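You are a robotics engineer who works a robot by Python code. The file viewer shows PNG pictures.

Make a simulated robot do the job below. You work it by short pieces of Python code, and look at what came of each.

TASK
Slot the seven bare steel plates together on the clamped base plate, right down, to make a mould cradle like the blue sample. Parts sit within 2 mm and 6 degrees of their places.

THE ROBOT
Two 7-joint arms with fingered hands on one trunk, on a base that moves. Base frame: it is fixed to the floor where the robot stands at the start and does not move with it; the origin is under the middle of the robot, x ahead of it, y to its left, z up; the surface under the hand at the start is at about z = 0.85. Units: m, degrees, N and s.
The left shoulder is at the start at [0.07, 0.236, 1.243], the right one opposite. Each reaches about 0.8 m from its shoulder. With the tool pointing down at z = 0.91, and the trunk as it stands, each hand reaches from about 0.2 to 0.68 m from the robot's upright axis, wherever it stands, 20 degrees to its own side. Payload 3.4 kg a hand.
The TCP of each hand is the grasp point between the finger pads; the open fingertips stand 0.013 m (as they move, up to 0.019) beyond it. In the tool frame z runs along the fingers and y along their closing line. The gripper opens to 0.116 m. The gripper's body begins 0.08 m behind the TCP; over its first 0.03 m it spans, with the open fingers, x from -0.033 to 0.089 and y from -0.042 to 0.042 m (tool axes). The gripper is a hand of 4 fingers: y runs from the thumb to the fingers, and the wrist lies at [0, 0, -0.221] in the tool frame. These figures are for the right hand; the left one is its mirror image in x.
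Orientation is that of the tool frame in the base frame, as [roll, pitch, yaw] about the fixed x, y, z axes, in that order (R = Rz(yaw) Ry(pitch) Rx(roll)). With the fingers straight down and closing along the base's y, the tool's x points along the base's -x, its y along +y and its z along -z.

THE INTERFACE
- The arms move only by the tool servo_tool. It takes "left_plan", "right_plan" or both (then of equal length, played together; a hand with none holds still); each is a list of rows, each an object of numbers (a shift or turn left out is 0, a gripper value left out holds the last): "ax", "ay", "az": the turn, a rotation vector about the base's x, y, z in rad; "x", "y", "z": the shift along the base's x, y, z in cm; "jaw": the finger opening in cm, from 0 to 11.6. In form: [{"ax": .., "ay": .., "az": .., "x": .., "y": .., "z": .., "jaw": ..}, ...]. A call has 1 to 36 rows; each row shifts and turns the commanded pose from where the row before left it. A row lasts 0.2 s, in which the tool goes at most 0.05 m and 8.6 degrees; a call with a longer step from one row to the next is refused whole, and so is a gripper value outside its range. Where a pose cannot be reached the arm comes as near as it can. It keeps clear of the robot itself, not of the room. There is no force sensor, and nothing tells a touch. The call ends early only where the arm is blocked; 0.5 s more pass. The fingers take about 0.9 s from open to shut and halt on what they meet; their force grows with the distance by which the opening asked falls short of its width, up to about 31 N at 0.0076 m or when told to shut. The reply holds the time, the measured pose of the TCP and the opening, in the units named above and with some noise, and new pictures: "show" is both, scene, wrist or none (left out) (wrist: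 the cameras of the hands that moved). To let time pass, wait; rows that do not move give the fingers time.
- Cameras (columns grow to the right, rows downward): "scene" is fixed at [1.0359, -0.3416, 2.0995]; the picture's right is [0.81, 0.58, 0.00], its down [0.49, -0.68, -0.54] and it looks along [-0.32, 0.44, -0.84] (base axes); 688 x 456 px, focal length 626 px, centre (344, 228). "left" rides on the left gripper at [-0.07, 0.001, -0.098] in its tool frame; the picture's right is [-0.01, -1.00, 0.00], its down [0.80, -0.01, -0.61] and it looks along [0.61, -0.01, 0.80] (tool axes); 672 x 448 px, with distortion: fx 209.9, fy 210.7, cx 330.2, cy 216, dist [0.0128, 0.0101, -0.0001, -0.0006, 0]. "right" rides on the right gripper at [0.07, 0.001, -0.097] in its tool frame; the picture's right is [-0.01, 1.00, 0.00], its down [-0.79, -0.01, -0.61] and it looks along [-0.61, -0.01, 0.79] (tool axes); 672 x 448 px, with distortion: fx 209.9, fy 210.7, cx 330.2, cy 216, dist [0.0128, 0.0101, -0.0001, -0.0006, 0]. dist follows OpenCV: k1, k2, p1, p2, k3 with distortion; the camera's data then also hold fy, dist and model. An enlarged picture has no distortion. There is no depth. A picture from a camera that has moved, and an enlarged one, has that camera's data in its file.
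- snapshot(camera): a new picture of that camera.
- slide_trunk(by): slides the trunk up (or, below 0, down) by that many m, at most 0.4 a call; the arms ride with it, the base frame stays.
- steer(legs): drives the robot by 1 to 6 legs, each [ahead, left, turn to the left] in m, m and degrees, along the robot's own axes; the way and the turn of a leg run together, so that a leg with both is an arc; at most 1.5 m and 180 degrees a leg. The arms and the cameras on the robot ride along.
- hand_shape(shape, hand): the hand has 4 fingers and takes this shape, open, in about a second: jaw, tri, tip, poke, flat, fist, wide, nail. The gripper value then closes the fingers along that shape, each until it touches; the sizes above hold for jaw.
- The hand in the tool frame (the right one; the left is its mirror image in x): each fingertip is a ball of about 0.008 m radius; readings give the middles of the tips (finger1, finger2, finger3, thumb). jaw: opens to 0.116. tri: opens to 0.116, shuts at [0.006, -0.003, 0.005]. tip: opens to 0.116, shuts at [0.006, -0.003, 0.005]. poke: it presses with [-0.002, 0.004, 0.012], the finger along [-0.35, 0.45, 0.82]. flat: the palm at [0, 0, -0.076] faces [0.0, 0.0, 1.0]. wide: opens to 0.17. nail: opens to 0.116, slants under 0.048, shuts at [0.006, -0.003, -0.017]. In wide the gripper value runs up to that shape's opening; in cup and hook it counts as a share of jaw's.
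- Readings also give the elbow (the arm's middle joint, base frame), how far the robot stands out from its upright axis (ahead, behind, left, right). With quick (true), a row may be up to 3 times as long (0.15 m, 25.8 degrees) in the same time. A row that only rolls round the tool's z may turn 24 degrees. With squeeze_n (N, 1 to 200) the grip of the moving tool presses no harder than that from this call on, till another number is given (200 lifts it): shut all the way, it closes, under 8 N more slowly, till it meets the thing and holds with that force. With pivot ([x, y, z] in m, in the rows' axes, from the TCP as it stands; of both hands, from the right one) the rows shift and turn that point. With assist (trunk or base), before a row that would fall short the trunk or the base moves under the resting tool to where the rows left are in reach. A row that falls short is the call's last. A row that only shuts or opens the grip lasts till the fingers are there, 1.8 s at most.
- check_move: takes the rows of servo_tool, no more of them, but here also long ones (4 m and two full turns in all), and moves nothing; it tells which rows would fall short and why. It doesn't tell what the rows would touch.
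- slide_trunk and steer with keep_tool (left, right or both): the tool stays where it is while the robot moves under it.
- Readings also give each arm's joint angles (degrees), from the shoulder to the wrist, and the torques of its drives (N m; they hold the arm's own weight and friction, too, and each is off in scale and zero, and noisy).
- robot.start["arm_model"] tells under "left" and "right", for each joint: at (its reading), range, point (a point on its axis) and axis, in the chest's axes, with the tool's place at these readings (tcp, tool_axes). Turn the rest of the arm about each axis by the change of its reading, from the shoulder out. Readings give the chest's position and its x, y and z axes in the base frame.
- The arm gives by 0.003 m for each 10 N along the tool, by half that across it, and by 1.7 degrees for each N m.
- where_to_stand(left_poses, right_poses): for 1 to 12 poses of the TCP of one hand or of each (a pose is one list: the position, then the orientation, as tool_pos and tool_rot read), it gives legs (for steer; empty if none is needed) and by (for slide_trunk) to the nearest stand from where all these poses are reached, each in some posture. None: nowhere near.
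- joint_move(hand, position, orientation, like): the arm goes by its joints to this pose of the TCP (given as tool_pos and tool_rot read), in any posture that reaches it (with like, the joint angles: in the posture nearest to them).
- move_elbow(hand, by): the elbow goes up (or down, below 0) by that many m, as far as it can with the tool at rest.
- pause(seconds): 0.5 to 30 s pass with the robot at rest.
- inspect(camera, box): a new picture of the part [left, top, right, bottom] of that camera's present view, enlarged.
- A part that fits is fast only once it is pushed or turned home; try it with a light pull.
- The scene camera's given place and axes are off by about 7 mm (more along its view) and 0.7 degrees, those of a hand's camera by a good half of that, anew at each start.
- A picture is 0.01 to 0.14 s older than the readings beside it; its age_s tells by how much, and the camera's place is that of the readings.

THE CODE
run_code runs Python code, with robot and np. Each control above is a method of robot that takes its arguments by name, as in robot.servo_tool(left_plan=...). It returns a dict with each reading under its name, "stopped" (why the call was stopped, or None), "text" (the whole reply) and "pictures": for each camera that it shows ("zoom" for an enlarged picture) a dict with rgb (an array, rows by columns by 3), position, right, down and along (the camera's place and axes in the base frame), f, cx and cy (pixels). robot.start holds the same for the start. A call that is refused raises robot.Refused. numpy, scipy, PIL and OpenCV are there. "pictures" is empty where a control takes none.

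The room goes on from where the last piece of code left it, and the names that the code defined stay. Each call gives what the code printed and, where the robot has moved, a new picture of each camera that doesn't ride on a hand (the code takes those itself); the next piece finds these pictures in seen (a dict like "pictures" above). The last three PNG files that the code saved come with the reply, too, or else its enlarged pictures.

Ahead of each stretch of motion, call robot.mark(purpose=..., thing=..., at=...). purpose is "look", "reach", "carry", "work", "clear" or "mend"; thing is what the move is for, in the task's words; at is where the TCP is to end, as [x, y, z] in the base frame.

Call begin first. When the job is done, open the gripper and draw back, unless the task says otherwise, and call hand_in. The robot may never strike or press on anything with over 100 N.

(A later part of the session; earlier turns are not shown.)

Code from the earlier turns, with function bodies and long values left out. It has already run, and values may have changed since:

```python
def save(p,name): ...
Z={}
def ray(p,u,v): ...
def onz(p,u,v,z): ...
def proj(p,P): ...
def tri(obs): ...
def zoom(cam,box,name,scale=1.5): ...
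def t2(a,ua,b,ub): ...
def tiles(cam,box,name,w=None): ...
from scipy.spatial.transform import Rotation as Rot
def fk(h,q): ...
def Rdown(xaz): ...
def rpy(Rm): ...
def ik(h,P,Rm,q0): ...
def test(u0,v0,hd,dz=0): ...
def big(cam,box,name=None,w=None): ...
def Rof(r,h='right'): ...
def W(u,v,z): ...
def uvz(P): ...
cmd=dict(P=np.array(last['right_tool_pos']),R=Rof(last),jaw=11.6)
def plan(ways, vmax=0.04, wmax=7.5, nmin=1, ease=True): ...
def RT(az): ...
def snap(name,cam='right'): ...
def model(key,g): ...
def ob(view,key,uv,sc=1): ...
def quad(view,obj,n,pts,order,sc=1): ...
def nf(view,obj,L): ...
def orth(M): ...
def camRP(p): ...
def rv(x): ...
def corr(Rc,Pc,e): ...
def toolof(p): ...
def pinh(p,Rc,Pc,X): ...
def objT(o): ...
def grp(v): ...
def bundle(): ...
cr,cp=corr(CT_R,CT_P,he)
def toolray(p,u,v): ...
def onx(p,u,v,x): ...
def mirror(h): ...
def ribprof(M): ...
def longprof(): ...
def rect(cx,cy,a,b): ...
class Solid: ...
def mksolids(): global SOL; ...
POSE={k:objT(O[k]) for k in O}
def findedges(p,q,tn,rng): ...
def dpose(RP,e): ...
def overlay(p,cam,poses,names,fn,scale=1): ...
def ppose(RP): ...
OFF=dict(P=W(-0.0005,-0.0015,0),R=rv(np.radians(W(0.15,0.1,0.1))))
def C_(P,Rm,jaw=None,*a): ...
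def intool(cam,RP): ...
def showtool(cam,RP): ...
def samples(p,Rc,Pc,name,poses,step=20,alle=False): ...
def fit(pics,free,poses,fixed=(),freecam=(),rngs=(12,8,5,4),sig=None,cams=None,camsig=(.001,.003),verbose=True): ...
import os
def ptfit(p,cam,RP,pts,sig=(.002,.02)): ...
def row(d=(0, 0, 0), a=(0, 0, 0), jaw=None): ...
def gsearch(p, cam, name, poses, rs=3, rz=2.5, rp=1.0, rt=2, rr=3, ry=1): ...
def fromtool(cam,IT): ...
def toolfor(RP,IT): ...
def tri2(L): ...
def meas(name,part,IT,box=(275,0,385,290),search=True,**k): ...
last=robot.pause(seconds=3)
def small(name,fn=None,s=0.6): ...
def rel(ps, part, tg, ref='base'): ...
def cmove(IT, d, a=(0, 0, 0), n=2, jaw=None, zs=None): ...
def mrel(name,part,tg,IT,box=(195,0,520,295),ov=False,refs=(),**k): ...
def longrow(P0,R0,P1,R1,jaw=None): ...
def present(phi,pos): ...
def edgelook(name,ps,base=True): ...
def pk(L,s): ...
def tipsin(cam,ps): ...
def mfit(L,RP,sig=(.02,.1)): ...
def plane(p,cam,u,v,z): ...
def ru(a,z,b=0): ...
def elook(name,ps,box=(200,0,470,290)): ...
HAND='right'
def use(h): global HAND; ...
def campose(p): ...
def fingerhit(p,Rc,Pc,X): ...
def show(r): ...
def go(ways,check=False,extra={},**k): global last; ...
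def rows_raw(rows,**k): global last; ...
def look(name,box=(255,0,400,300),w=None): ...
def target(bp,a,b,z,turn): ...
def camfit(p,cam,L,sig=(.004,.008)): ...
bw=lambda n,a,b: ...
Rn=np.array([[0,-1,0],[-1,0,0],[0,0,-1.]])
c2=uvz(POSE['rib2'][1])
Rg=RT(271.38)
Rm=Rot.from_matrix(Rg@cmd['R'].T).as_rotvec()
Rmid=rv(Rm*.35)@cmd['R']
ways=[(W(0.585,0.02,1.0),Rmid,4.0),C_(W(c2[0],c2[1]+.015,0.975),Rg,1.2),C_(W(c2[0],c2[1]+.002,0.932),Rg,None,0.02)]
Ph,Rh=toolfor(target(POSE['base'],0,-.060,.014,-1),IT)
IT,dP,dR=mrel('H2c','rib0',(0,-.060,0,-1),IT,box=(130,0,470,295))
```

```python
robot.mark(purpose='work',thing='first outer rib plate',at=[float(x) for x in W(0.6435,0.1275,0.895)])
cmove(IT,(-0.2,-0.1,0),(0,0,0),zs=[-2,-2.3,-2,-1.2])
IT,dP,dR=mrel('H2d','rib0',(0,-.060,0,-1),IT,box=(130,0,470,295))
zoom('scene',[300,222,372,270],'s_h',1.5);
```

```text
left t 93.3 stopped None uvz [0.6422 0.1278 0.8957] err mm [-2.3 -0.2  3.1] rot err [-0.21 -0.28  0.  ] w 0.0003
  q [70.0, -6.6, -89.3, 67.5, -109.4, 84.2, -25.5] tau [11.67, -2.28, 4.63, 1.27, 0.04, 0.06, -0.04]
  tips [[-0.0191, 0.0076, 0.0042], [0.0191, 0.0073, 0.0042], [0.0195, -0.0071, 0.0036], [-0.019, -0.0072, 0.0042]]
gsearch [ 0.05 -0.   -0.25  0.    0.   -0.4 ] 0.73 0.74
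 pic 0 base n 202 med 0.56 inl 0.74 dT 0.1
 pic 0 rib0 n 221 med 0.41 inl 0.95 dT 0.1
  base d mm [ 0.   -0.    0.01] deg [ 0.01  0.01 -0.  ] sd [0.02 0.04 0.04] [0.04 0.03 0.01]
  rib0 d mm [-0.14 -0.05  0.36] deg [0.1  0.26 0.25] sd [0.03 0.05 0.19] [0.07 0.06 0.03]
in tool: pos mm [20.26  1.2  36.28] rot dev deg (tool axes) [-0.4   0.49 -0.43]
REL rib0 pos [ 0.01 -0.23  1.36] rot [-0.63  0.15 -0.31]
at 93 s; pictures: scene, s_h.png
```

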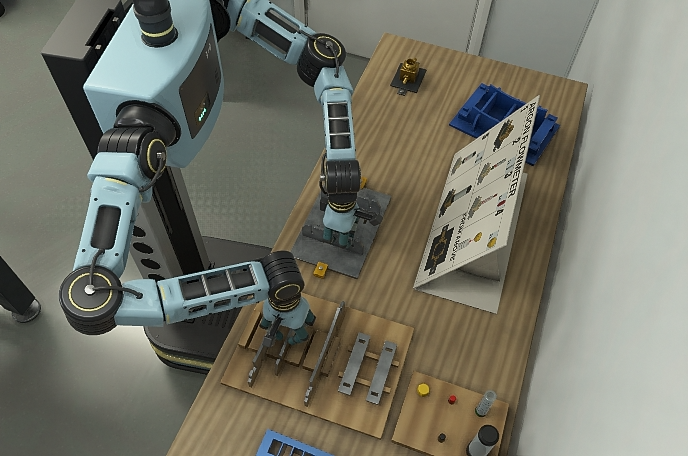

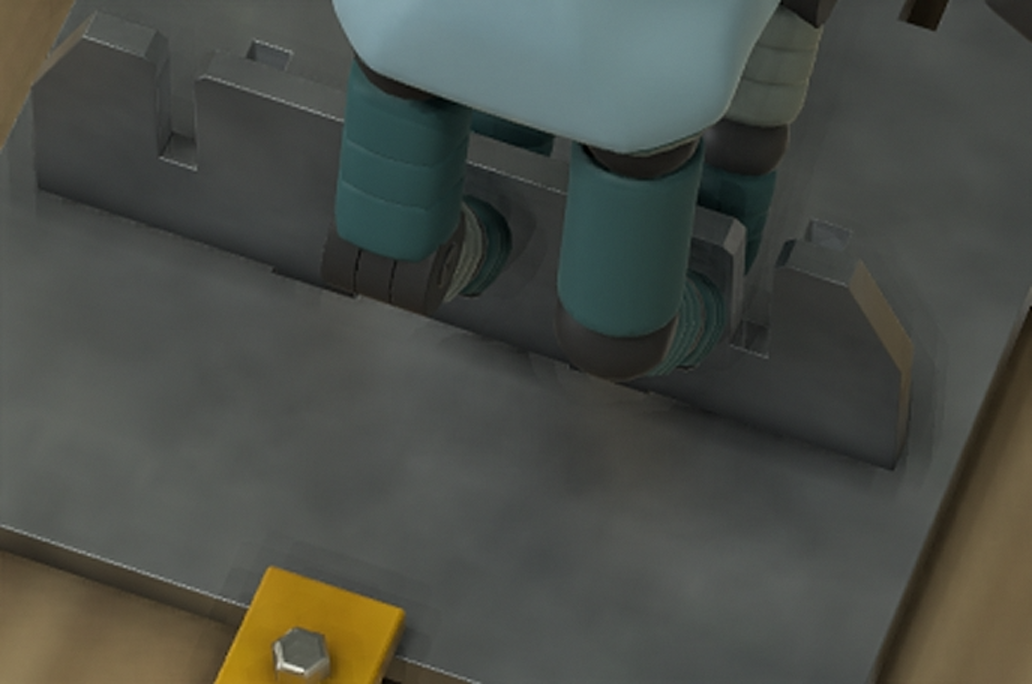

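```python
POSE['rib0']=target(POSE['base'],0,-.060,0,-1)
Pk=W(0.57,0.44,1.02)
robot.mark(purpose='clear',thing='first outer rib plate',at=[float(x) for x in Pk])
P=cmd['P'];R_=cmd['R']
pre=[row(jaw=0.9),row((0,0,1.5),jaw=1.6),row((0,0,4))]
cmd['P']=P+[0,0,.0055];cmd['jaw']=1.6
rows,Pn,Rn_,Jn=plan([(P+[0,0,.045],R_,None,0.025),(W(0.625,0.2,0.985),RT(200),5),(Pk,RT(275),11.6)])
cmd['P']=P;cmd['jaw']=0
print(robot.check_move(left_plan=pre+rows)['text'].split('\n')[0])
rows_raw(pre+rows)
q=big('scene',[285,175,400,275],'S_2');q['read']=last
ps,cs=fit([q],['base','rib0','rib3'],POSE,rngs=(8,5,4));rel(ps,'rib0',(0,-.06,0,-1));rel(ps,'rib3',(0,.06,0,1))
snap('l7','left');
```

```text
every row is in reach
left t 98.9 stopped None uvz [0.5678 0.4407 1.0201] err mm [-2.2  0.7  0.1] rot err [ 0.02 -0.2  -0.1 ] w 0.1155
  q [69.9, 58.2, -68.3, 121.2, -96.9, 99.1, 56.0] tau [10.3, 2.26, 5.89, 0.57, -0.14, -0.07, 0.03]
  tips [[-0.0194, 0.0658, 0.0048], [0.0193, 0.0659, 0.005], [0.0188, -0.066, 0.0046], [-0.0191, -0.0667, 0.0053]]
 pic 0 base n 88 med 0.22 inl 0.99 dT 0.13
 pic 0 rib0 n 74 med 0.3 inl 0.97 dT 0.13
 pic 0 rib3 n 61 med 0.41 inl 0.93 dT 0.13
  base d mm [ 0.22 -0.85  0.89] deg [0.17 0.31 0.04] sd [0.27 0.4  0.7 ] [0.09 0.15 0.06]
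  rib0 d mm [-0.08 -0.42  0.46] deg [ 0.06 -0.04 -0.3 ] sd [0.35 0.42 0.78] [0.24 0.23 0.16]
  rib3 d mm [ 0.08 -0.12  0.09] deg [-0.13 -0.16  0.01] sd [0.39 0.52 0.77] [0.4  0.27 0.21]
REL rib0 pos [-0.34  0.42 -0.26] rot [-0.11 -0.35 -0.34]
REL rib3 pos [ 0.2   0.93 -0.98] rot [-0.29 -0.47 -0.02]
at 99 s; pictures: scene, S_2.png, l7.png
```

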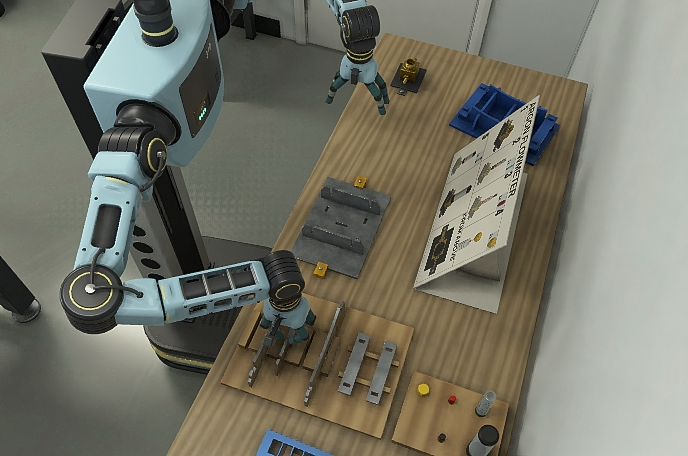

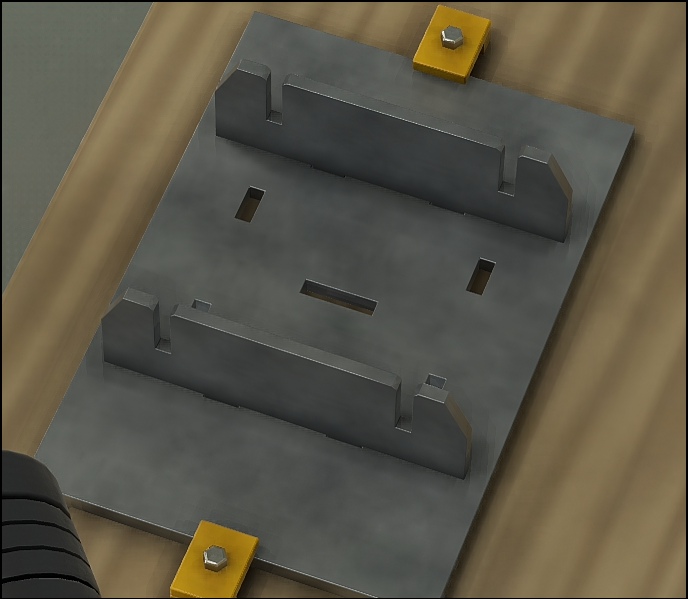

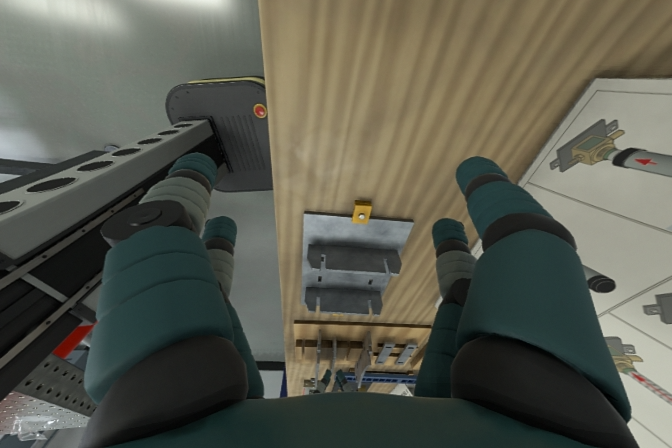

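```python
use('right')
p=look('G2',(215,0,440,290),w=120);cam=campose(p);P1=dict(POSE)
P1['rib2']=gsearch(p,cam,'rib2',P1,rp=.5,rr=1.5,ry=.4)
P1['L1']=(P1['L1'][0],P1['L1'][1]+P1['rib2'][1]-POSE['rib2'][1])
ps,cs=fit([p],['rib2','L1'],P1,rngs=(10,6,5,4));showtool(cam,ps['rib2']);showtool(cam,ps['L1']);print(ppose(ps['rib2']),ppose(ps['L1']))
overlay(p,cam,ps,['rib2','L1'],'ov');os.remove('G2.png');small('ov',s=.75)
```

```text
gsearch [-0.35  2.4   1.75 -0.25  0.5   0.  ] 0.9 0.81
 pic 0 rib2 n 262 med 0.43 inl 0.97 dT 0.12
 pic 0 L1 n 178 med 0.39 inl 0.88 dT 0.12
  rib2 d mm [ 0.03 -0.   -0.09] deg [ 0.09 -0.19  0.04] sd [0.04 0.04 0.06] [0.05 0.07 0.03]
  L1 d mm [ 0.6   0.24 -1.13] deg [ 0.11  0.11 -0.04] sd [0.07 0.07 0.17] [0.13 0.05 0.04]
in tool: pos mm [ 2.68  1.81 64.82] rot dev deg (tool axes) [-0.52  0.24 -0.16]
in tool: pos mm [ 2.61 41.48 64.74] rot dev deg (tool axes) [-0.23 -0.08 -0.11]
(array([ 627.69, -138.79,  867.6 ]), array([-0.12,  0.46,  1.43])) (array([ 588.03, -139.6 ,  867.63]), array([0.19, 0.16, 1.38]))
at 99 s; pictures: ov.png
```

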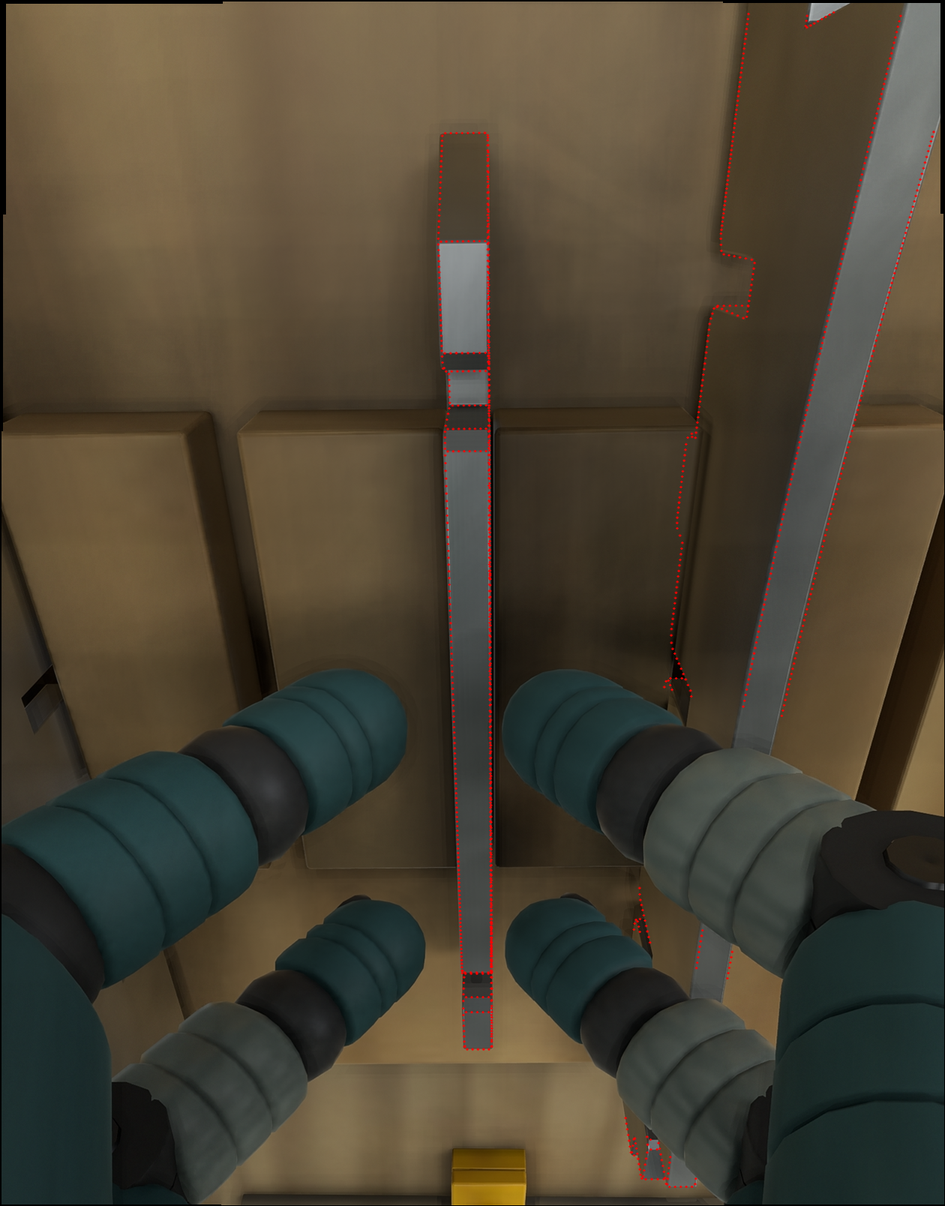

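```python
def graspmove(cam,RP,loc,tilt=0):
    Rt=cam[0]@cr.T;Pt=cam[1]-Rt@cp;Rp0,Pp0=RP
    Rl=rv(Rp0[:,1]*np.radians(tilt))@Rp0@Rn.T;Pl=Pp0+Rp0@np.array(loc)-Rl[:,2]*.0045
    return cmd['P']+Pl-Pt,Rl@Rt.T@cmd['R'],(Rl.T@Rp0,Rl.T@(Pp0-Pl))
P,Rm,ITg=graspmove(cam,ps['rib2'],(.0018,0,.0285),10)
robot.mark(purpose='reach',thing='middle rib plate',at=[float(x) for x in P])
go([(P+[0,0,.021],Rm,1.4,0.008),(P+[0,0,.006],Rm,None,0.008)],wmax=5,ease=False)
def cleardiag(cam,ps,part,nb):
    Rt=cam[0]@cr.T;Pt=cam[1]-Rt@cp
    for t in last[HAND+'_fingertips']:
        X=Pt+Rt@np.array(t);print('tip in part',(ps[part][0].T@(X-ps[part][1])*1000).round(1))
p=look('G2b',(255,0,470,300),w=130);cam=campose(p);P1=dict(ps);P1['rib2']=fromtool(cam,ITg);P1['rib2']=(P1['rib2'][0],P1['rib2'][1]-[0,0,.006])
P1['rib2']=gsearch(p,cam,'rib2',P1,rp=.5,rr=1.5,ry=.6)
ps2,cs=fit([p],['rib2'],P1,rngs=(6,5,4));showtool(cam,ps2['rib2']);print(ppose(ps2['rib2']));cleardiag(cam,ps2,'rib2','L1')
overlay(p,cam,ps2,['rib2'],'ov');os.remove('G2b.png');small('ov',s=.7)
```

```text
right t 100.1 stopped None uvz [ 0.6311 -0.1401  0.9064] err mm [0.8 0.4 1.3] rot err [0.14 0.08 0.36] w 0.0138
  q [18.1, 69.6, -28.6, 107.0, -105.7, 95.8, 33.4] tau [10.12, 4.63, 6.79, 1.99, -0.01, 0.11, 0.03]
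  tips [[0.0186, 0.0149, 0.0049], [-0.0194, 0.0149, 0.0056], [-0.0195, -0.0153, 0.0046], [0.019, -0.0154, 0.0051]]
gsearch [ 0.1  -0.2  -0.25  0.   -0.5  -0.4 ] 0.82 0.82
 pic 0 rib2 n 255 med 0.39 inl 0.95 dT 0.1
  rib2 d mm [-0.09 -0.04  0.11] deg [0.03 0.15 0.07] sd [0.04 0.03 0.05] [0.05 0.07 0.02]
in tool: pos mm [ 0.23 -4.63 38.85] rot dev deg (tool axes) [10.35 -0.07  0.33]
(array([ 629.32, -140.25,  867.22]), array([-0.1 , -0.01,  1.38]))
tip in part [-13.  -18.4  36.9]
tip in part [-13.4  19.6  36.2]
tip in part [16.5 19.8 31.8]
tip in part [ 16.8 -18.7  31.3]
at 100 s; pictures: scene, ov.png
```

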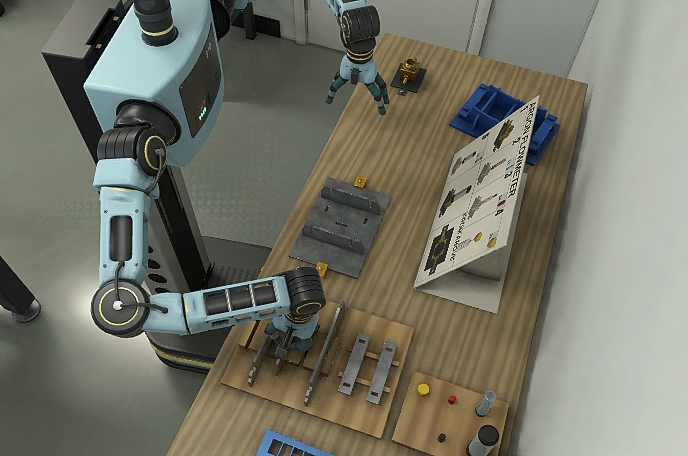

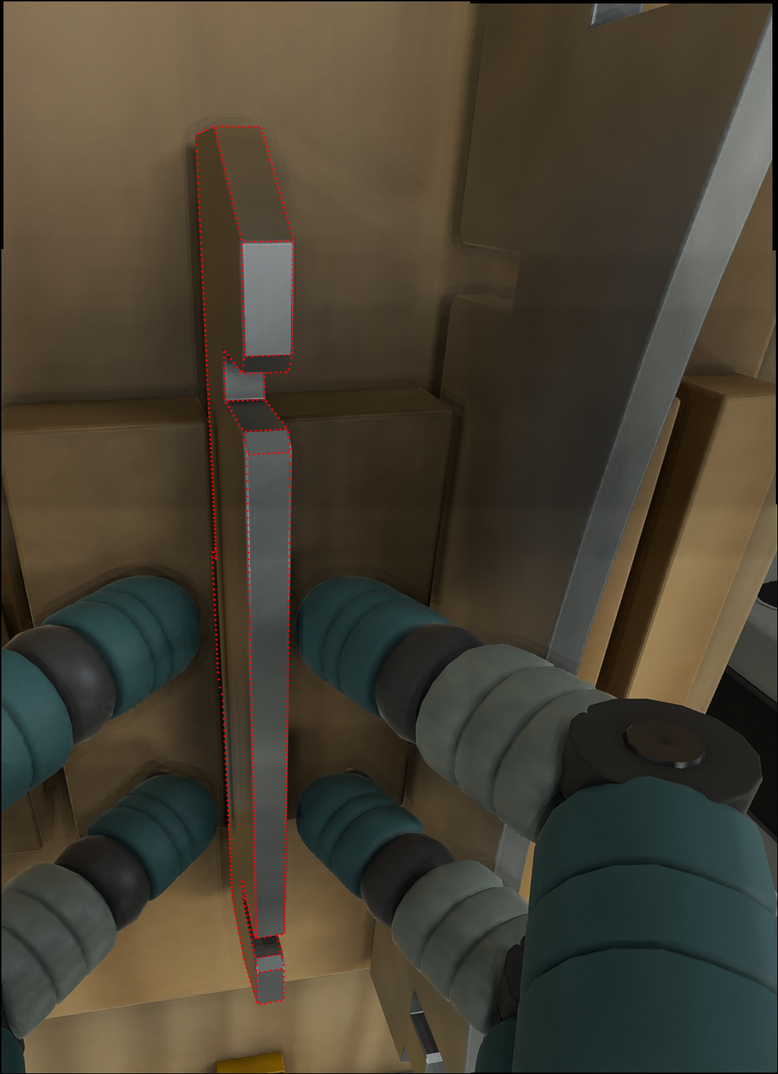

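```python
rows_raw([row((0,-0.4,-3),jaw=1.05),row((0,0,-3)),row(),row(),dict(jaw=0)])
IT=intool(cam,ps2['rib2']);IT=(IT[0],IT[1]+IT[0][:,2]*.006)
p=look('G2c',(265,0,385,300));cam=campose(p);P1=dict(POSE);P1['rib2']=fromtool(cam,IT)
P1['rib2']=gsearch(p,cam,'rib2',P1,rs=2,rp=1,rt=3,rr=6,ry=.8)
ps2,cs=fit([p],['rib2'],P1,rngs=(6,5,4));showtool(cam,ps2['rib2']);print(ppose(ps2['rib2']));cleardiag(cam,ps2,'rib2','L1');IT=intool(cam,ps2['rib2']);os.remove('G2c.png')
if last['right_gripper_width']<0.0045:
    robot.mark(purpose='carry',thing='middle rib plate',at=[float(x) for x in W(0.6224,0.1886,0.89)])
    rows_raw([row((0,0,3)),row((0,0,6)),row((0,0,7)),row((0,0,5))])
    p=look('G2d',(265,0,385,300));cam=campose(p);P1=dict(POSE);P1['rib2']=fromtool(cam,IT)
    P1['rib2']=gsearch(p,cam,'rib2',P1,rs=2,rp=1,rt=3,rr=9,ry=.8)
    ps2,cs=fit([p],['rib2'],P1,rngs=(6,5,4));showtool(cam,ps2['rib2']);print(ppose(ps2['rib2']));cleardiag(cam,ps2,'rib2','L1');IT=intool(cam,ps2['rib2']);os.remove('G2d.png')
overlay(p,cam,ps2,['rib2'],'ov');small('ov',s=.6)
```

```text
right t 102.0 stopped None uvz [ 0.6315 -0.1406  0.8982] err mm [ 1.1  0.3 -0.9] rot err [0.04 0.08 0.36] w 0.0028
  q [17.5, 69.5, -28.9, 106.6, -106.3, 94.7, 33.1] tau [9.77, 5.67, 7.82, 2.42, 0.12, 0.37, -0.06]
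  tips [[0.0194, 0.0077, 0.0042], [-0.0186, 0.008, 0.004], [-0.0186, -0.0066, 0.0041], [0.0188, -0.0072, 0.0033]]
gsearch [ 2.25  0.8   1.25 -0.25  3.5  -0.  ] 0.82 0.81
 pic 0 rib2 n 289 med 0.29 inl 0.93 dT 0.11
  rib2 d mm [-0.08  0.08  0.03] deg [ 0.05  0.1  -0.05] sd [0.04 0.03 0.04] [0.04 0.06 0.02]
in tool: pos mm [-0.48 -3.05 31.67] rot dev deg (tool axes) [6.75 0.12 0.39]
(array([ 627.22, -140.78,  867.22]), array([-0.32,  3.48,  1.36]))
tip in part [ -7.3 -20.   28.5]
tip in part [-7.8 18.  28.8]
tip in part [ 6.6 18.1 27. ]
tip in part [  7.6 -19.3  27.6]
right t 103.3 stopped None uvz [ 0.6314 -0.1408  0.9204] err mm [1.1 0.1 0.3] rot err [0.04 0.08 0.26] w 0.0028
  q [18.8, 70.9, -27.6, 108.2, -104.1, 97.0, 33.9] tau [11.2, 4.7, 7.56, 2.4, 0.09, 0.22, 0.0]
  tips [[0.0194, 0.0077, 0.0042], [-0.0186, 0.008, 0.004], [-0.0186, -0.0066, 0.0041], [0.0188, -0.0072, 0.0033]]
gsearch [ 0.15 -0.    0.    0.    0.5  -0.  ] 0.89 0.75
 pic 0 rib2 n 278 med 0.28 inl 0.94 dT 0.13
  rib2 d mm [-0.07 -0.04  0.01] deg [-0.04  0.05 -0.03] sd [0.04 0.03 0.04] [0.04 0.07 0.02]
in tool: pos mm [-0.44 -2.77 31.69] rot dev deg (tool axes) [6.2  0.16 0.42]
(array([ 626.98, -139.98,  889.35]), array([-0.28,  4.04,  1.26]))
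tip in part [ -7.3 -20.   28.4]
tip in part [-7.9 18.  28.8]
tip in part [ 6.7 18.1 27.1]
tip in part [  7.6 -19.3  27.7]
at 103 s; pictures: scene, ov.png
```

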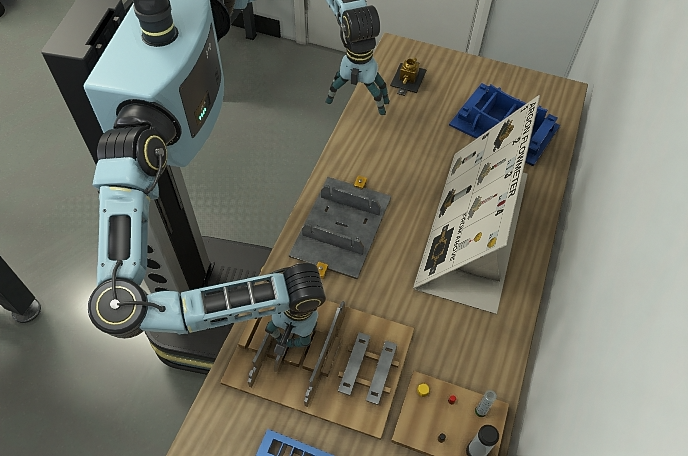

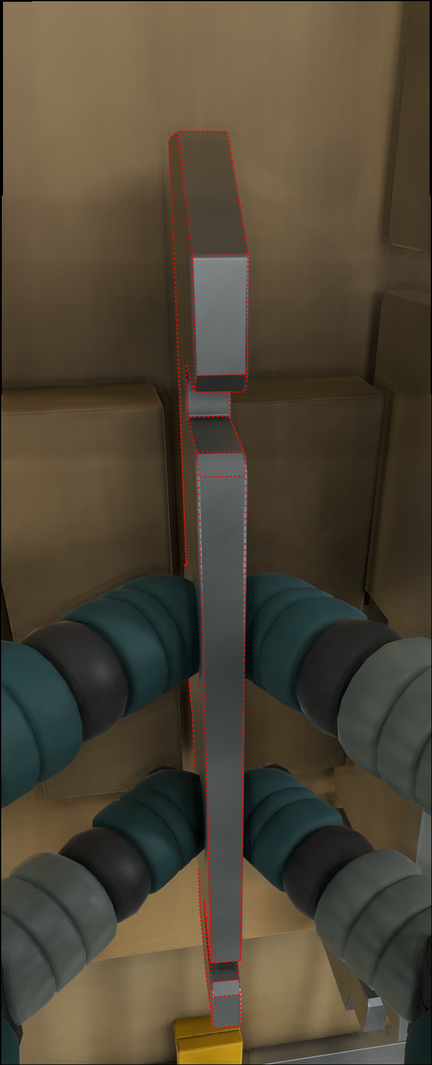

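```python
Ph,Rh=toolfor(target(POSE['base'],0,0,.014,1),IT);print(uvz(Ph))
OFF['P']=W(-0.0015,-0.001,0.001);OFF['R']=rv(np.radians(W(-0.2,0.15,-0.1)))
Pa,Ra=toolfor((POSE['rib2'][0],W(0.6285,-0.11,0.905)),IT);Pb,Rb_=toolfor((rv([0,0,np.radians(8)])@POSE['rib2'][0],W(0.626,0.03,0.928)),IT)
ways=[C_(Pa,Ra,None,0.014),C_(Pb,Rb_,None,0.022),C_(Ph+[0,0,.058],Rh,None,0.02),C_(Ph+[0,0,.012],Rh,None,0.014),C_(Ph,Rh,None,0.007)]
go(ways,wmax=5,check=True);go(ways,wmax=5)
IT,dP,dR=mrel('H3','rib2',(0,0,0,1),IT,box=(170,0,500,300),ov=True,refs=['rib0','rib3'],rr=3)
```

```text
[0.6229 0.1893 0.9026]
32 every row is in reach
right t 110.5 stopped None uvz [0.6255 0.1905 0.9014] err mm [ 1.1  0.2 -0.2] rot err [-0.29  0.06  0.26] w 0.0026
  q [67.6, 21.6, -85.7, 96.4, -111.9, 94.4, -7.1] tau [17.78, -1.39, 8.24, 2.12, 0.03, 0.1, -0.03]
  tips [[0.0194, 0.0077, 0.0042], [-0.0186, 0.008, 0.004], [-0.0186, -0.0066, 0.0041], [0.0188, -0.0072, 0.0033]]
gsearch [ 0.5  -0.    0.    0.25  1.    0.2 ] 0.83 0.74
 pic 0 base n 175 med 0.74 inl 0.73 dT 0.1
 pic 0 rib2 n 281 med 0.28 inl 0.95 dT 0.1
  base d mm [-0.   -0.    0.01] deg [ 0.01 -0.   -0.  ] sd [0.02 0.04 0.06] [0.05 0.05 0.01]
  rib2 d mm [-0.15 -0.09 -0.1 ] deg [0.   0.18 0.1 ] sd [0.03 0.04 0.05] [0.06 0.04 0.02]
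in tool: pos mm [-0.77 -2.5  31.82] rot dev deg (tool axes) [ 5.2  -0.26  0.1 ]
REL rib2 pos [ 2.39  1.22 11.72] rot [-0.98  0.36  0.67]
at 111 s; pictures: scene, ov.png
```

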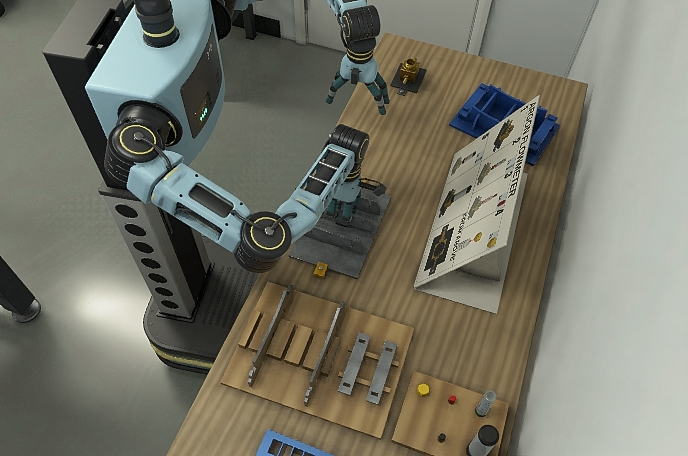

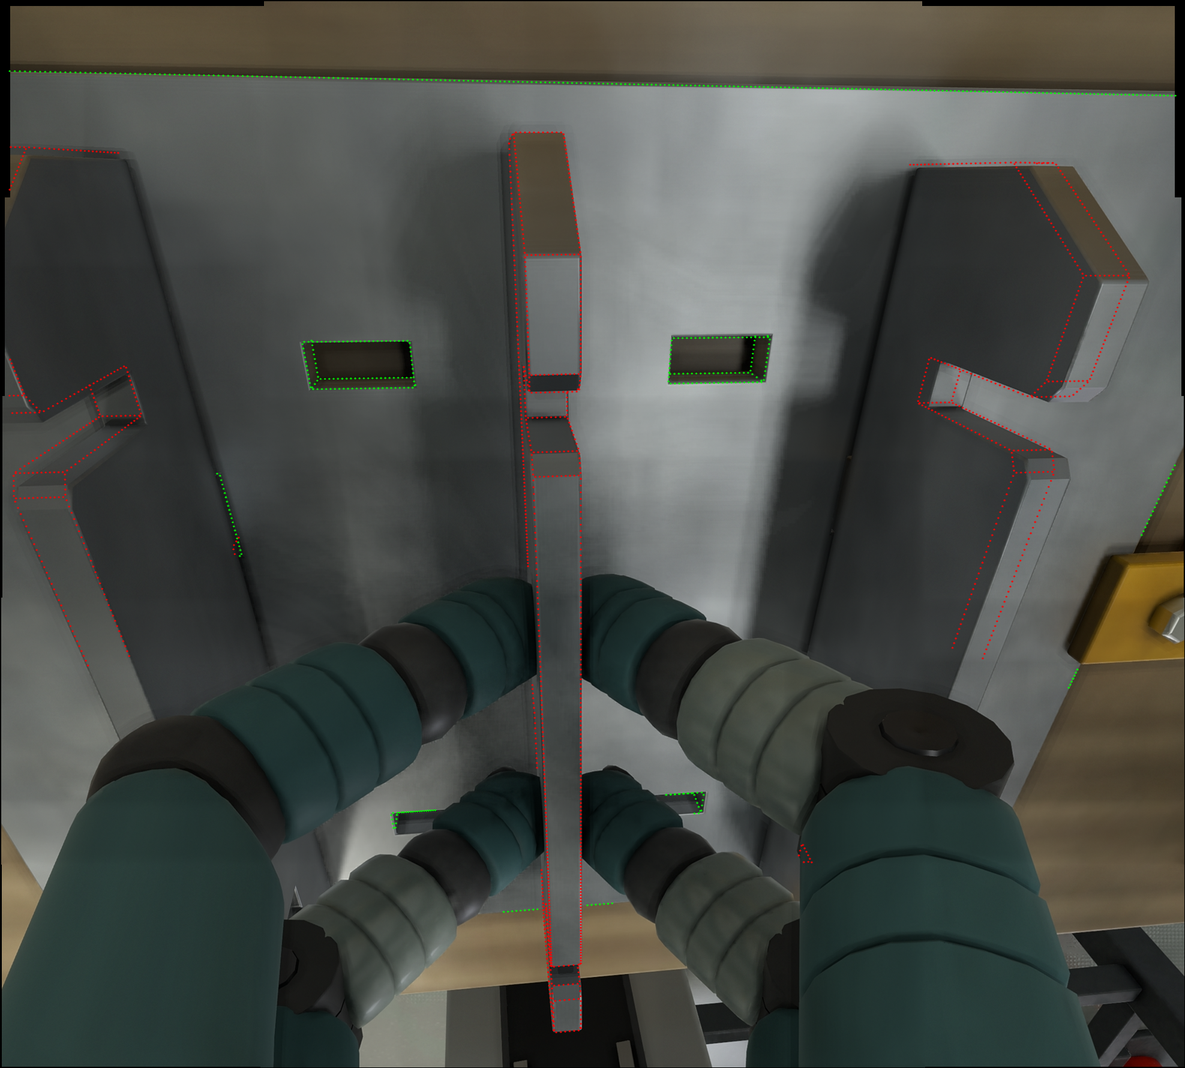

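```python
def mrel(name,part,tg,IT,box=(195,0,520,295),ov=False,refs=(),w=None,**k):
    p=look(name,box,w);os.remove(name+'.png');c0=campose(p);P1=dict(POSE);P1[part]=fromtool(c0,IT)
    cam=fit([p],[],P1,fixed=['base'],freecam=[0],rngs=(30,16,8,4),camsig=(.002,.003),verbose=False)[1][0]
    P1[part]=fromtool(cam,IT)
    kk=dict(rs=1,rz=1.5,rp=.5,rt=1,rr=1.5,ry=.6);kk.update(k)
    P1[part]=gsearch(p,cam,part,P1,**kk)
    ps,cs=fit([p],[part]+list(refs),P1,fixed=['base'],freecam=[0],cams=[cam],rngs=(7,5,4),camsig=(.002,.003),sig={r:(.0005,.0005,.0002,.02,.002,.005) for r in refs});cam=cs[0]
    showtool(cam,ps[part]);dP,dR=rel(ps,part,tg)
    if ov: overlay(p,cam,ps,['base',part]+list(refs),'ov');small('ov',s=0.55)
    p['ps']=ps;p['camfit']=cam
    return intool(cam,ps[part]),dP,dR
cmove(IT,(-2.3,-1.15,0),(0.8,-0.3,-0.6),zs=[-0.5,-1.2,-1.3])
IT,dP,dR=mrel('H3b','rib2',(0,0,0,1),IT,box=(170,0,500,300),refs=['rib0','rib3'])
```

```text
right t 112.1 stopped None uvz [0.6231 0.1875 0.899 ] err mm [ 1.1 -1.1  0.4] rot err [-0.49  0.07  0.36] w 0.0026
  q [67.1, 22.8, -85.8, 98.0, -112.5, 93.6, -6.1] tau [15.85, -1.57, 8.12, 1.96, -0.05, 0.11, 0.04]
  tips [[0.0194, 0.0077, 0.0042], [-0.0186, 0.008, 0.004], [-0.0186, -0.0066, 0.0041], [0.0188, -0.0072, 0.0033]]
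gsearch [ 0.05 -0.    0.    0.    0.    0.  ] 0.83 0.72
 pic 0 rib2 n 280 med 0.3 inl 0.96 dT 0.07
 pic 0 rib0 n 201 med 0.44 inl 0.88 dT 0.07
 pic 0 rib3 n 96 med 0.31 inl 0.92 dT 0.07
 pic 0 base n 180 med 0.19 inl 0.89 dT 0.07
  rib2 d mm [ 0.03 -0.01 -0.09] deg [-0.03  0.09 -0.01] sd [0.04 0.05 0.07] [0.07 0.05 0.02]
  rib0 d mm [-0.2  -0.14  0.05] deg [-0.17  0.01 -0.25] sd [0.04 0.07 0.09] [0.08 0.04 0.06]
  rib3 d mm [-0.23 -0.01  0.06] deg [ 0.07 -0.03  0.02] sd [0.05 0.08 0.09] [0.08 0.05 0.07]
  0 d mm [ 0.22  0.11 -0.2 ] deg [-0.04  0.08 -0.  ] sd [0.09 0.12 0.07] [0.04 0.04 0.01]
in tool: pos mm [-0.77 -2.52 31.82] rot dev deg (tool axes) [ 5.21 -0.26  0.1 ]
REL rib2 pos [-0.19 -1.04  9.09] rot [-0.38  0.12  0.05]
at 112 s; pictures: scene, 687_zoom.png, 688_zoom.png, 689_zoom.png
```

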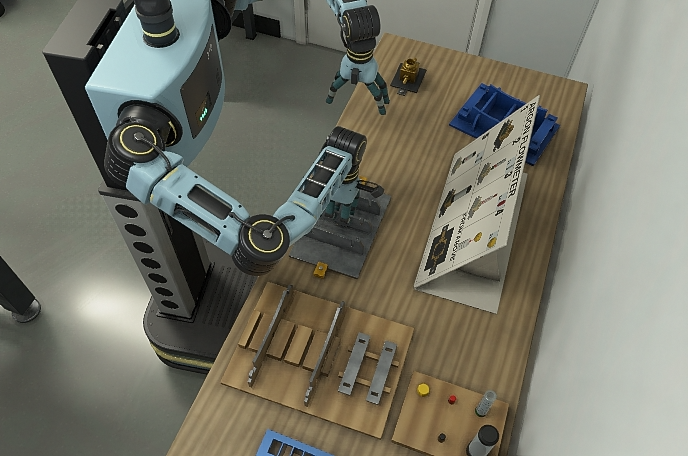

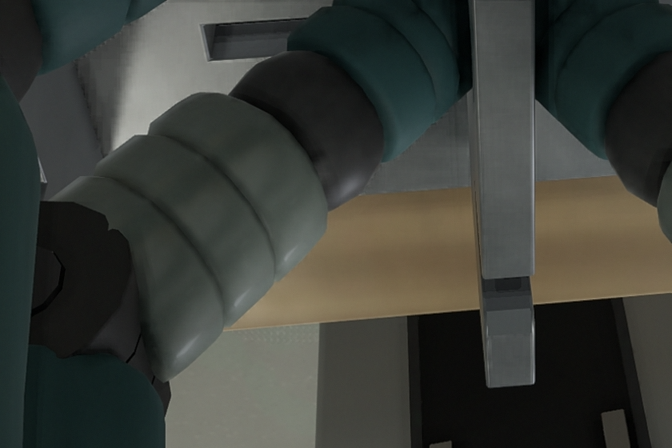

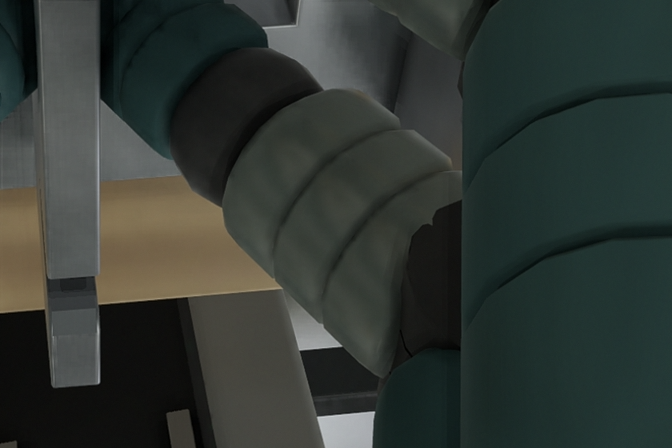

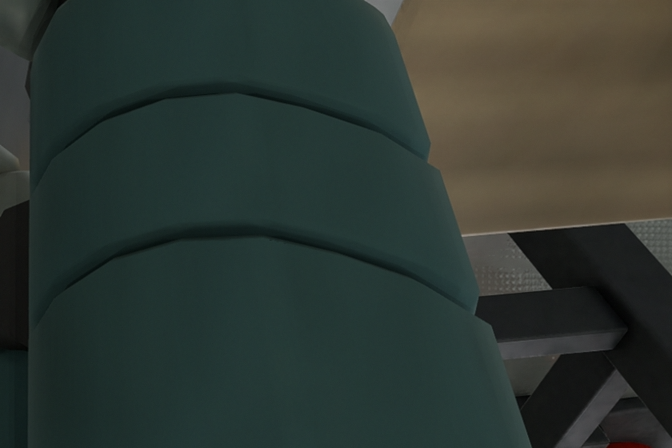

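```python
cmove(IT,(0.15,0.95,0),(0,0,0),zs=[0,-1.3,-1.9])
IT,dP,dR=mrel('H3c','rib2',(0,0,0,1),IT,box=(200,0,470,300))
zoom('scene',[305,200,385,253],'s_h',1.3);
```

```text
right t 113.1 stopped None uvz [0.6225 0.188  0.8953] err mm [ 0.4 -1.6 -0.1] rot err [-0.49  0.07  0.36] w 0.0026
  q [66.9, 22.4, -86.0, 97.3, -112.7, 93.2, -6.4] tau [16.3, -2.32, 8.08, 1.7, -0.02, 0.14, -0.11]
  tips [[0.0194, 0.0077, 0.0042], [-0.0186, 0.008, 0.004], [-0.0186, -0.0066, 0.0041], [0.0188, -0.0072, 0.0033]]
gsearch [ 0.05 -0.    0.    0.    0.    0.  ] 0.82 0.71
 pic 0 rib2 n 273 med 0.22 inl 0.93 dT 0.1
 pic 0 base n 156 med 0.78 inl 0.71 dT 0.1
  rib2 d mm [-0.01 -0.1  -0.02] deg [-0.11  0.   -0.  ] sd [0.04 0.05 0.07] [0.09 0.06 0.03]
  0 d mm [ 0.04  0.08 -0.04] deg [-0.03  0.02  0.01] sd [0.11 0.17 0.09] [0.07 0.05 0.02]
in tool: pos mm [-0.79 -2.47 31.83] rot dev deg (tool axes) [ 5.12 -0.25  0.12]
REL rib2 pos [ 0.5  -0.23  5.67] rot [-0.49  0.05  0.29]
at 113 s; pictures: scene, s_h.png
```

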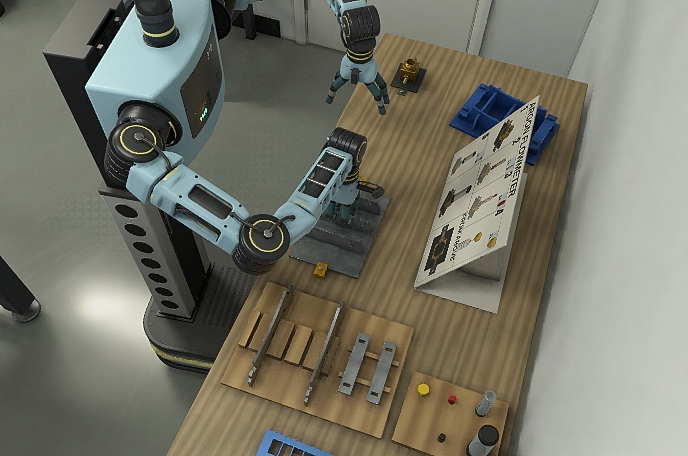

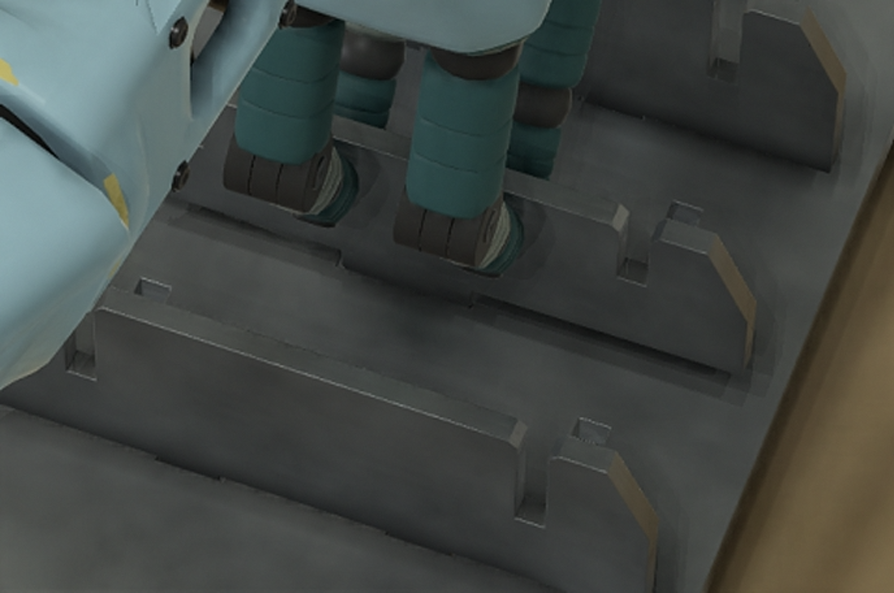

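```python
robot.mark(purpose='work',thing='middle rib plate',at=[float(x) for x in W(0.6225,0.188,0.889)])
cmove(IT,(-0.4,0.1,0),(0,0,0),zs=[-2,-2.2,-2,-1.1])
IT,dP,dR=mrel('H3d','rib2',(0,0,0,1),IT,box=(170,0,500,300),refs=['rib0','rib3'])
zoom('scene',[305,200,385,253],'s_h',1.3);
```

```text
right t 114.0 stopped None uvz [0.6234 0.1891 0.89  ] err mm [ 1.7 -0.6  1.9] rot err [-0.49  0.07  0.36] w 0.0027
  q [66.4, 22.4, -86.4, 96.9, -113.3, 92.6, -6.5] tau [14.62, -0.97, 6.68, 1.71, -0.2, 0.1, -0.06]
  tips [[0.0194, 0.0077, 0.0042], [-0.0186, 0.008, 0.004], [-0.0186, -0.0066, 0.0041], [0.0188, -0.0072, 0.0033]]
gsearch [ 0.05 -0.    0.25 -0.25  0.    0.  ] 0.83 0.75
 pic 0 rib2 n 282 med 0.24 inl 0.94 dT 0.07
 pic 0 rib0 n 186 med 0.4 inl 0.8 dT 0.07
 pic 0 rib3 n 64 med 0.24 inl 0.97 dT 0.07
 pic 0 base n 182 med 0.82 inl 0.67 dT 0.07
  rib2 d mm [-0.16  0.01 -0.2 ] deg [0.24 0.25 0.01] sd [0.03 0.05 0.07] [0.07 0.05 0.03]
  rib0 d mm [ 0.17 -0.32  0.04] deg [ 0.04 -0.05 -0.07] sd [0.04 0.07 0.09] [0.08 0.04 0.06]
  rib3 d mm [-0.22 -0.03 -0.02] deg [ 0.15 -0.04  0.2 ] sd [0.06 0.08 0.1 ] [0.1  0.05 0.07]
  0 d mm [ 0.09 -0.19 -0.08] deg [0.09 0.04 0.01] sd [0.08 0.12 0.07] [0.05 0.03 0.01]
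in tool: pos mm [-0.78 -2.53 31.74] rot dev deg (tool axes) [ 5.28 -0.21  0.12]
REL rib2 pos [ 0.15 -0.41  0.06] rot [-0.14 -0.01  0.27]
at 114 s; pictures: scene, s_h.png
```

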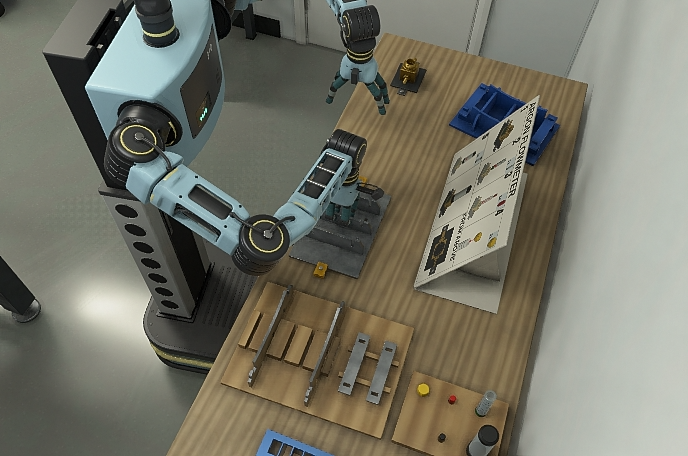

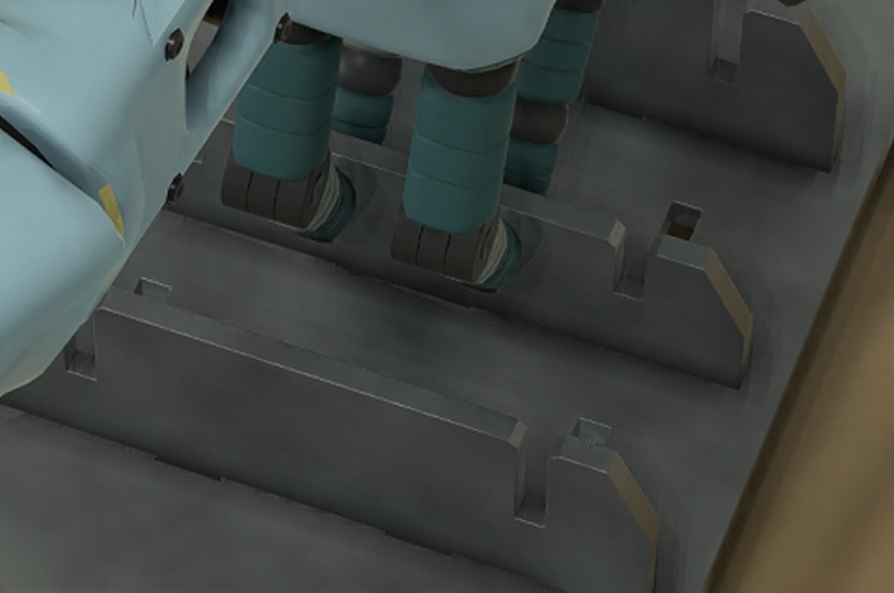

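```python
ps=Z['H3d']['ps'];POSE['rib0']=ps['rib0'];POSE['rib3']=ps['rib3'];POSE['rib2']=target(POSE['base'],0.0001,-.0003,0,1)
robot.mark(purpose='clear',thing='middle rib plate',at=[float(x) for x in W(0.623,0.189,0.935)])
rows_raw([row(jaw=0.8),row((0,0,1.5),jaw=1.35),row((0,0,4)),row((0,0,13)),row((0,0,22))])
OFF['P']=W(0.0008,-0.0005,0.0005);OFF['R']=rv(np.radians(W(0.0,0.2,0.1)))
c1=uvz(POSE['L1'][1]);Rg=RT(271.38)
robot.mark(purpose='reach',thing='first long plate',at=[float(x) for x in W(c1[0],c1[1]-.004,0.907)])
go([C_(W(0.618,0.13,0.965),RT(345),None),C_(W(c1[0],c1[1]+.04,0.975),RT(276),1.8,0.035),C_(W(c1[0],c1[1]-.002,0.945),Rg,None,0.02)])
p=look('G3',(270,0,390,320));cam=campose(p);P1=dict(POSE)
P1['L1']=gsearch(p,cam,'L1',P1,rs=4,rz=3,rp=.5,rr=2,ry=.4)
ps,cs=fit([p],['L1'],P1,rngs=(6,5,4));showtool(cam,ps['L1']);print(ppose(ps['L1']))
overlay(p,cam,ps,['L1'],'ov');os.remove('G3.png');small('ov',s=.65)
```

```text
right t 116.0 stopped None uvz [0.6218 0.1892 0.9297] err mm [ 0.1 -0.5  1.1] rot err [-0.39  0.07  0.36] w 0.0124
  q [69.5, 22.9, -83.7, 99.9, -109.7, 96.7, -5.2] tau [15.73, -1.66, 7.21, 1.87, 0.0, 0.19, -0.04]
  tips [[0.0189, 0.0152, 0.004], [-0.0192, 0.015, 0.0032], [-0.0191, -0.0149, 0.0047], [0.0189, -0.0139, 0.0052]]
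right t 120.5 stopped None uvz [ 0.5885 -0.1436  0.9448] err mm [ 1.1 -0.1  0.3] rot err [0.1  0.2  0.12] w 0.0176
  q [54.0, 96.6, -71.0, 128.7, -97.7, 74.4, 41.8] tau [6.74, 2.33, 6.65, 0.91, 0.05, 0.06, -0.04]
  tips [[0.0184, 0.0168, 0.005], [-0.0195, 0.0166, 0.0049], [-0.019, -0.0167, 0.0039], [0.0194, -0.0175, 0.0049]]
gsearch [-0.5  0.6 -1.   0.5  0.5  0. ] 0.88 0.79
 pic 0 L1 n 272 med 0.33 inl 0.92 dT 0.19
  L1 d mm [ 0.49  0.39 -0.86] deg [ 0.75 -0.7   0.08] sd [0.05 0.13 0.25] [0.16 0.07 0.02]
in tool: pos mm [-3.5  -0.61 78.38] rot dev deg (tool axes) [ 0.23 -1.28 -0.24]
(array([ 587.8 , -140.72,  865.14]), array([ 1.31, -0.16,  1.51]))
at 121 s; pictures: scene, ov.png
```

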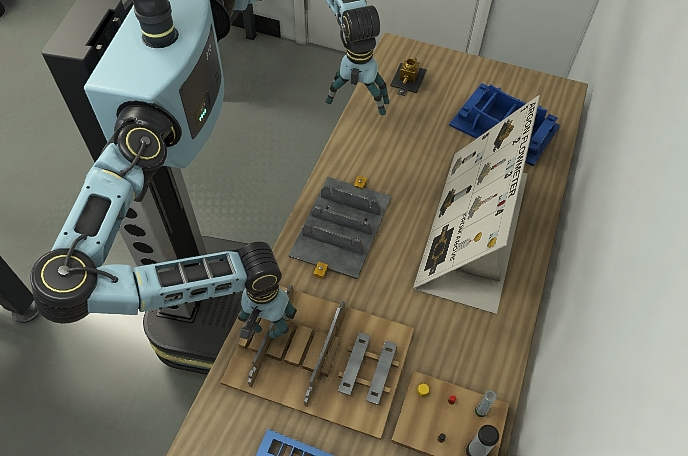

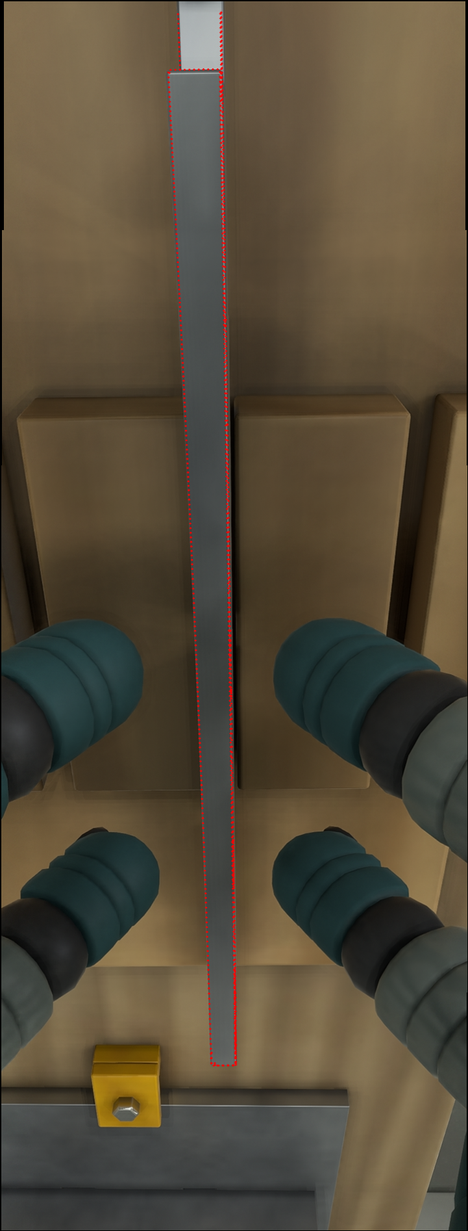

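```python
P1=dict(POSE);P1['L1']=gsearch(p,cam,'L1',P1,rs=4,rz=3,rp=0,rr=0,ry=.4)
ps,cs=fit([p],['L1'],P1,rngs=(6,5,4),sig={'L1':(.002,.002,.002,.0005,.0005,.02)});showtool(cam,ps['L1']);print(ppose(ps['L1']))
P,Rm,ITg=graspmove(cam,ps['L1'],(0,-.0045,.035),0)
go([(P+[0,0,.02],Rm,None,0.012),(P,Rm,None,0.009)])
def meas2(name,part,IT,box=(275,0,385,320),sg=(.002,.002,.002,.002,.002,.02),**k):
    p=look(name,box);cam=campose(p);P1=dict(POSE);P1[part]=fromtool(cam,IT)
    P1[part]=gsearch(p,cam,part,P1,**k)
    ps,cs=fit([p],[part],P1,rngs=(6,5,4),sig={part:sg});showtool(cam,ps[part]);print(ppose(ps[part]));overlay(p,cam,ps,[part],'ov');os.remove(name+'.png');small('ov',s=.55);return intool(cam,ps[part])
IT=meas2('G3b','L1',ITg,rp=0,rr=0,ry=.6)
```

```text
gsearch [-0.65  0.6  -0.25  0.    0.    0.2 ] 0.86 0.8
 pic 0 L1 n 270 med 0.32 inl 0.83 dT 0.15
  L1 d mm [ 0.06 -0.04 -0.19] deg [ 0.   -0.   -0.14] sd [0.02 0.02 0.08] [0.01 0.01 0.02]
in tool: pos mm [-2.73 -0.37 76.96] rot dev deg (tool axes) [ 0.02 -0.05 -0.2 ]
(array([ 587.58, -141.5 ,  866.56]), array([0.09, 0.06, 1.48]))
right t 122.1 stopped None uvz [ 0.5893 -0.1456  0.9055] err mm [ 1.6 -0.3 -1.5] rot err [-0.06  0.32  0.32] w 0.0176
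  q [50.2, 93.8, -74.0, 125.5, -102.3, 69.3, 41.8] tau [6.26, 3.37, 6.0, 1.29, 0.01, 0.04, 0.01]
  tips [[0.0184, 0.0168, 0.005], [-0.0195, 0.0166, 0.0049], [-0.019, -0.0167, 0.0039], [0.0194, -0.0175, 0.0049]]
gsearch [-0.8  -2.2  -0.25  0.    0.   -0.2 ] 1.0 0.74
 pic 0 L1 n 294 med 0.23 inl 0.99 dT 0.2
  L1 d mm [ 0.08 -0.74  0.14] deg [ 0.01  0.16 -0.  ] sd [0.27 0.86 0.92] [0.06 0.03 0.01]
in tool: pos mm [-1.55  0.75 39.61] rot dev deg (tool axes) [-0.15 -0.01  0.2 ]
(array([ 587.44, -145.15,  865.84]), array([0.07, 0.19, 1.55]))
at 122 s; pictures: scene, ov.png
```

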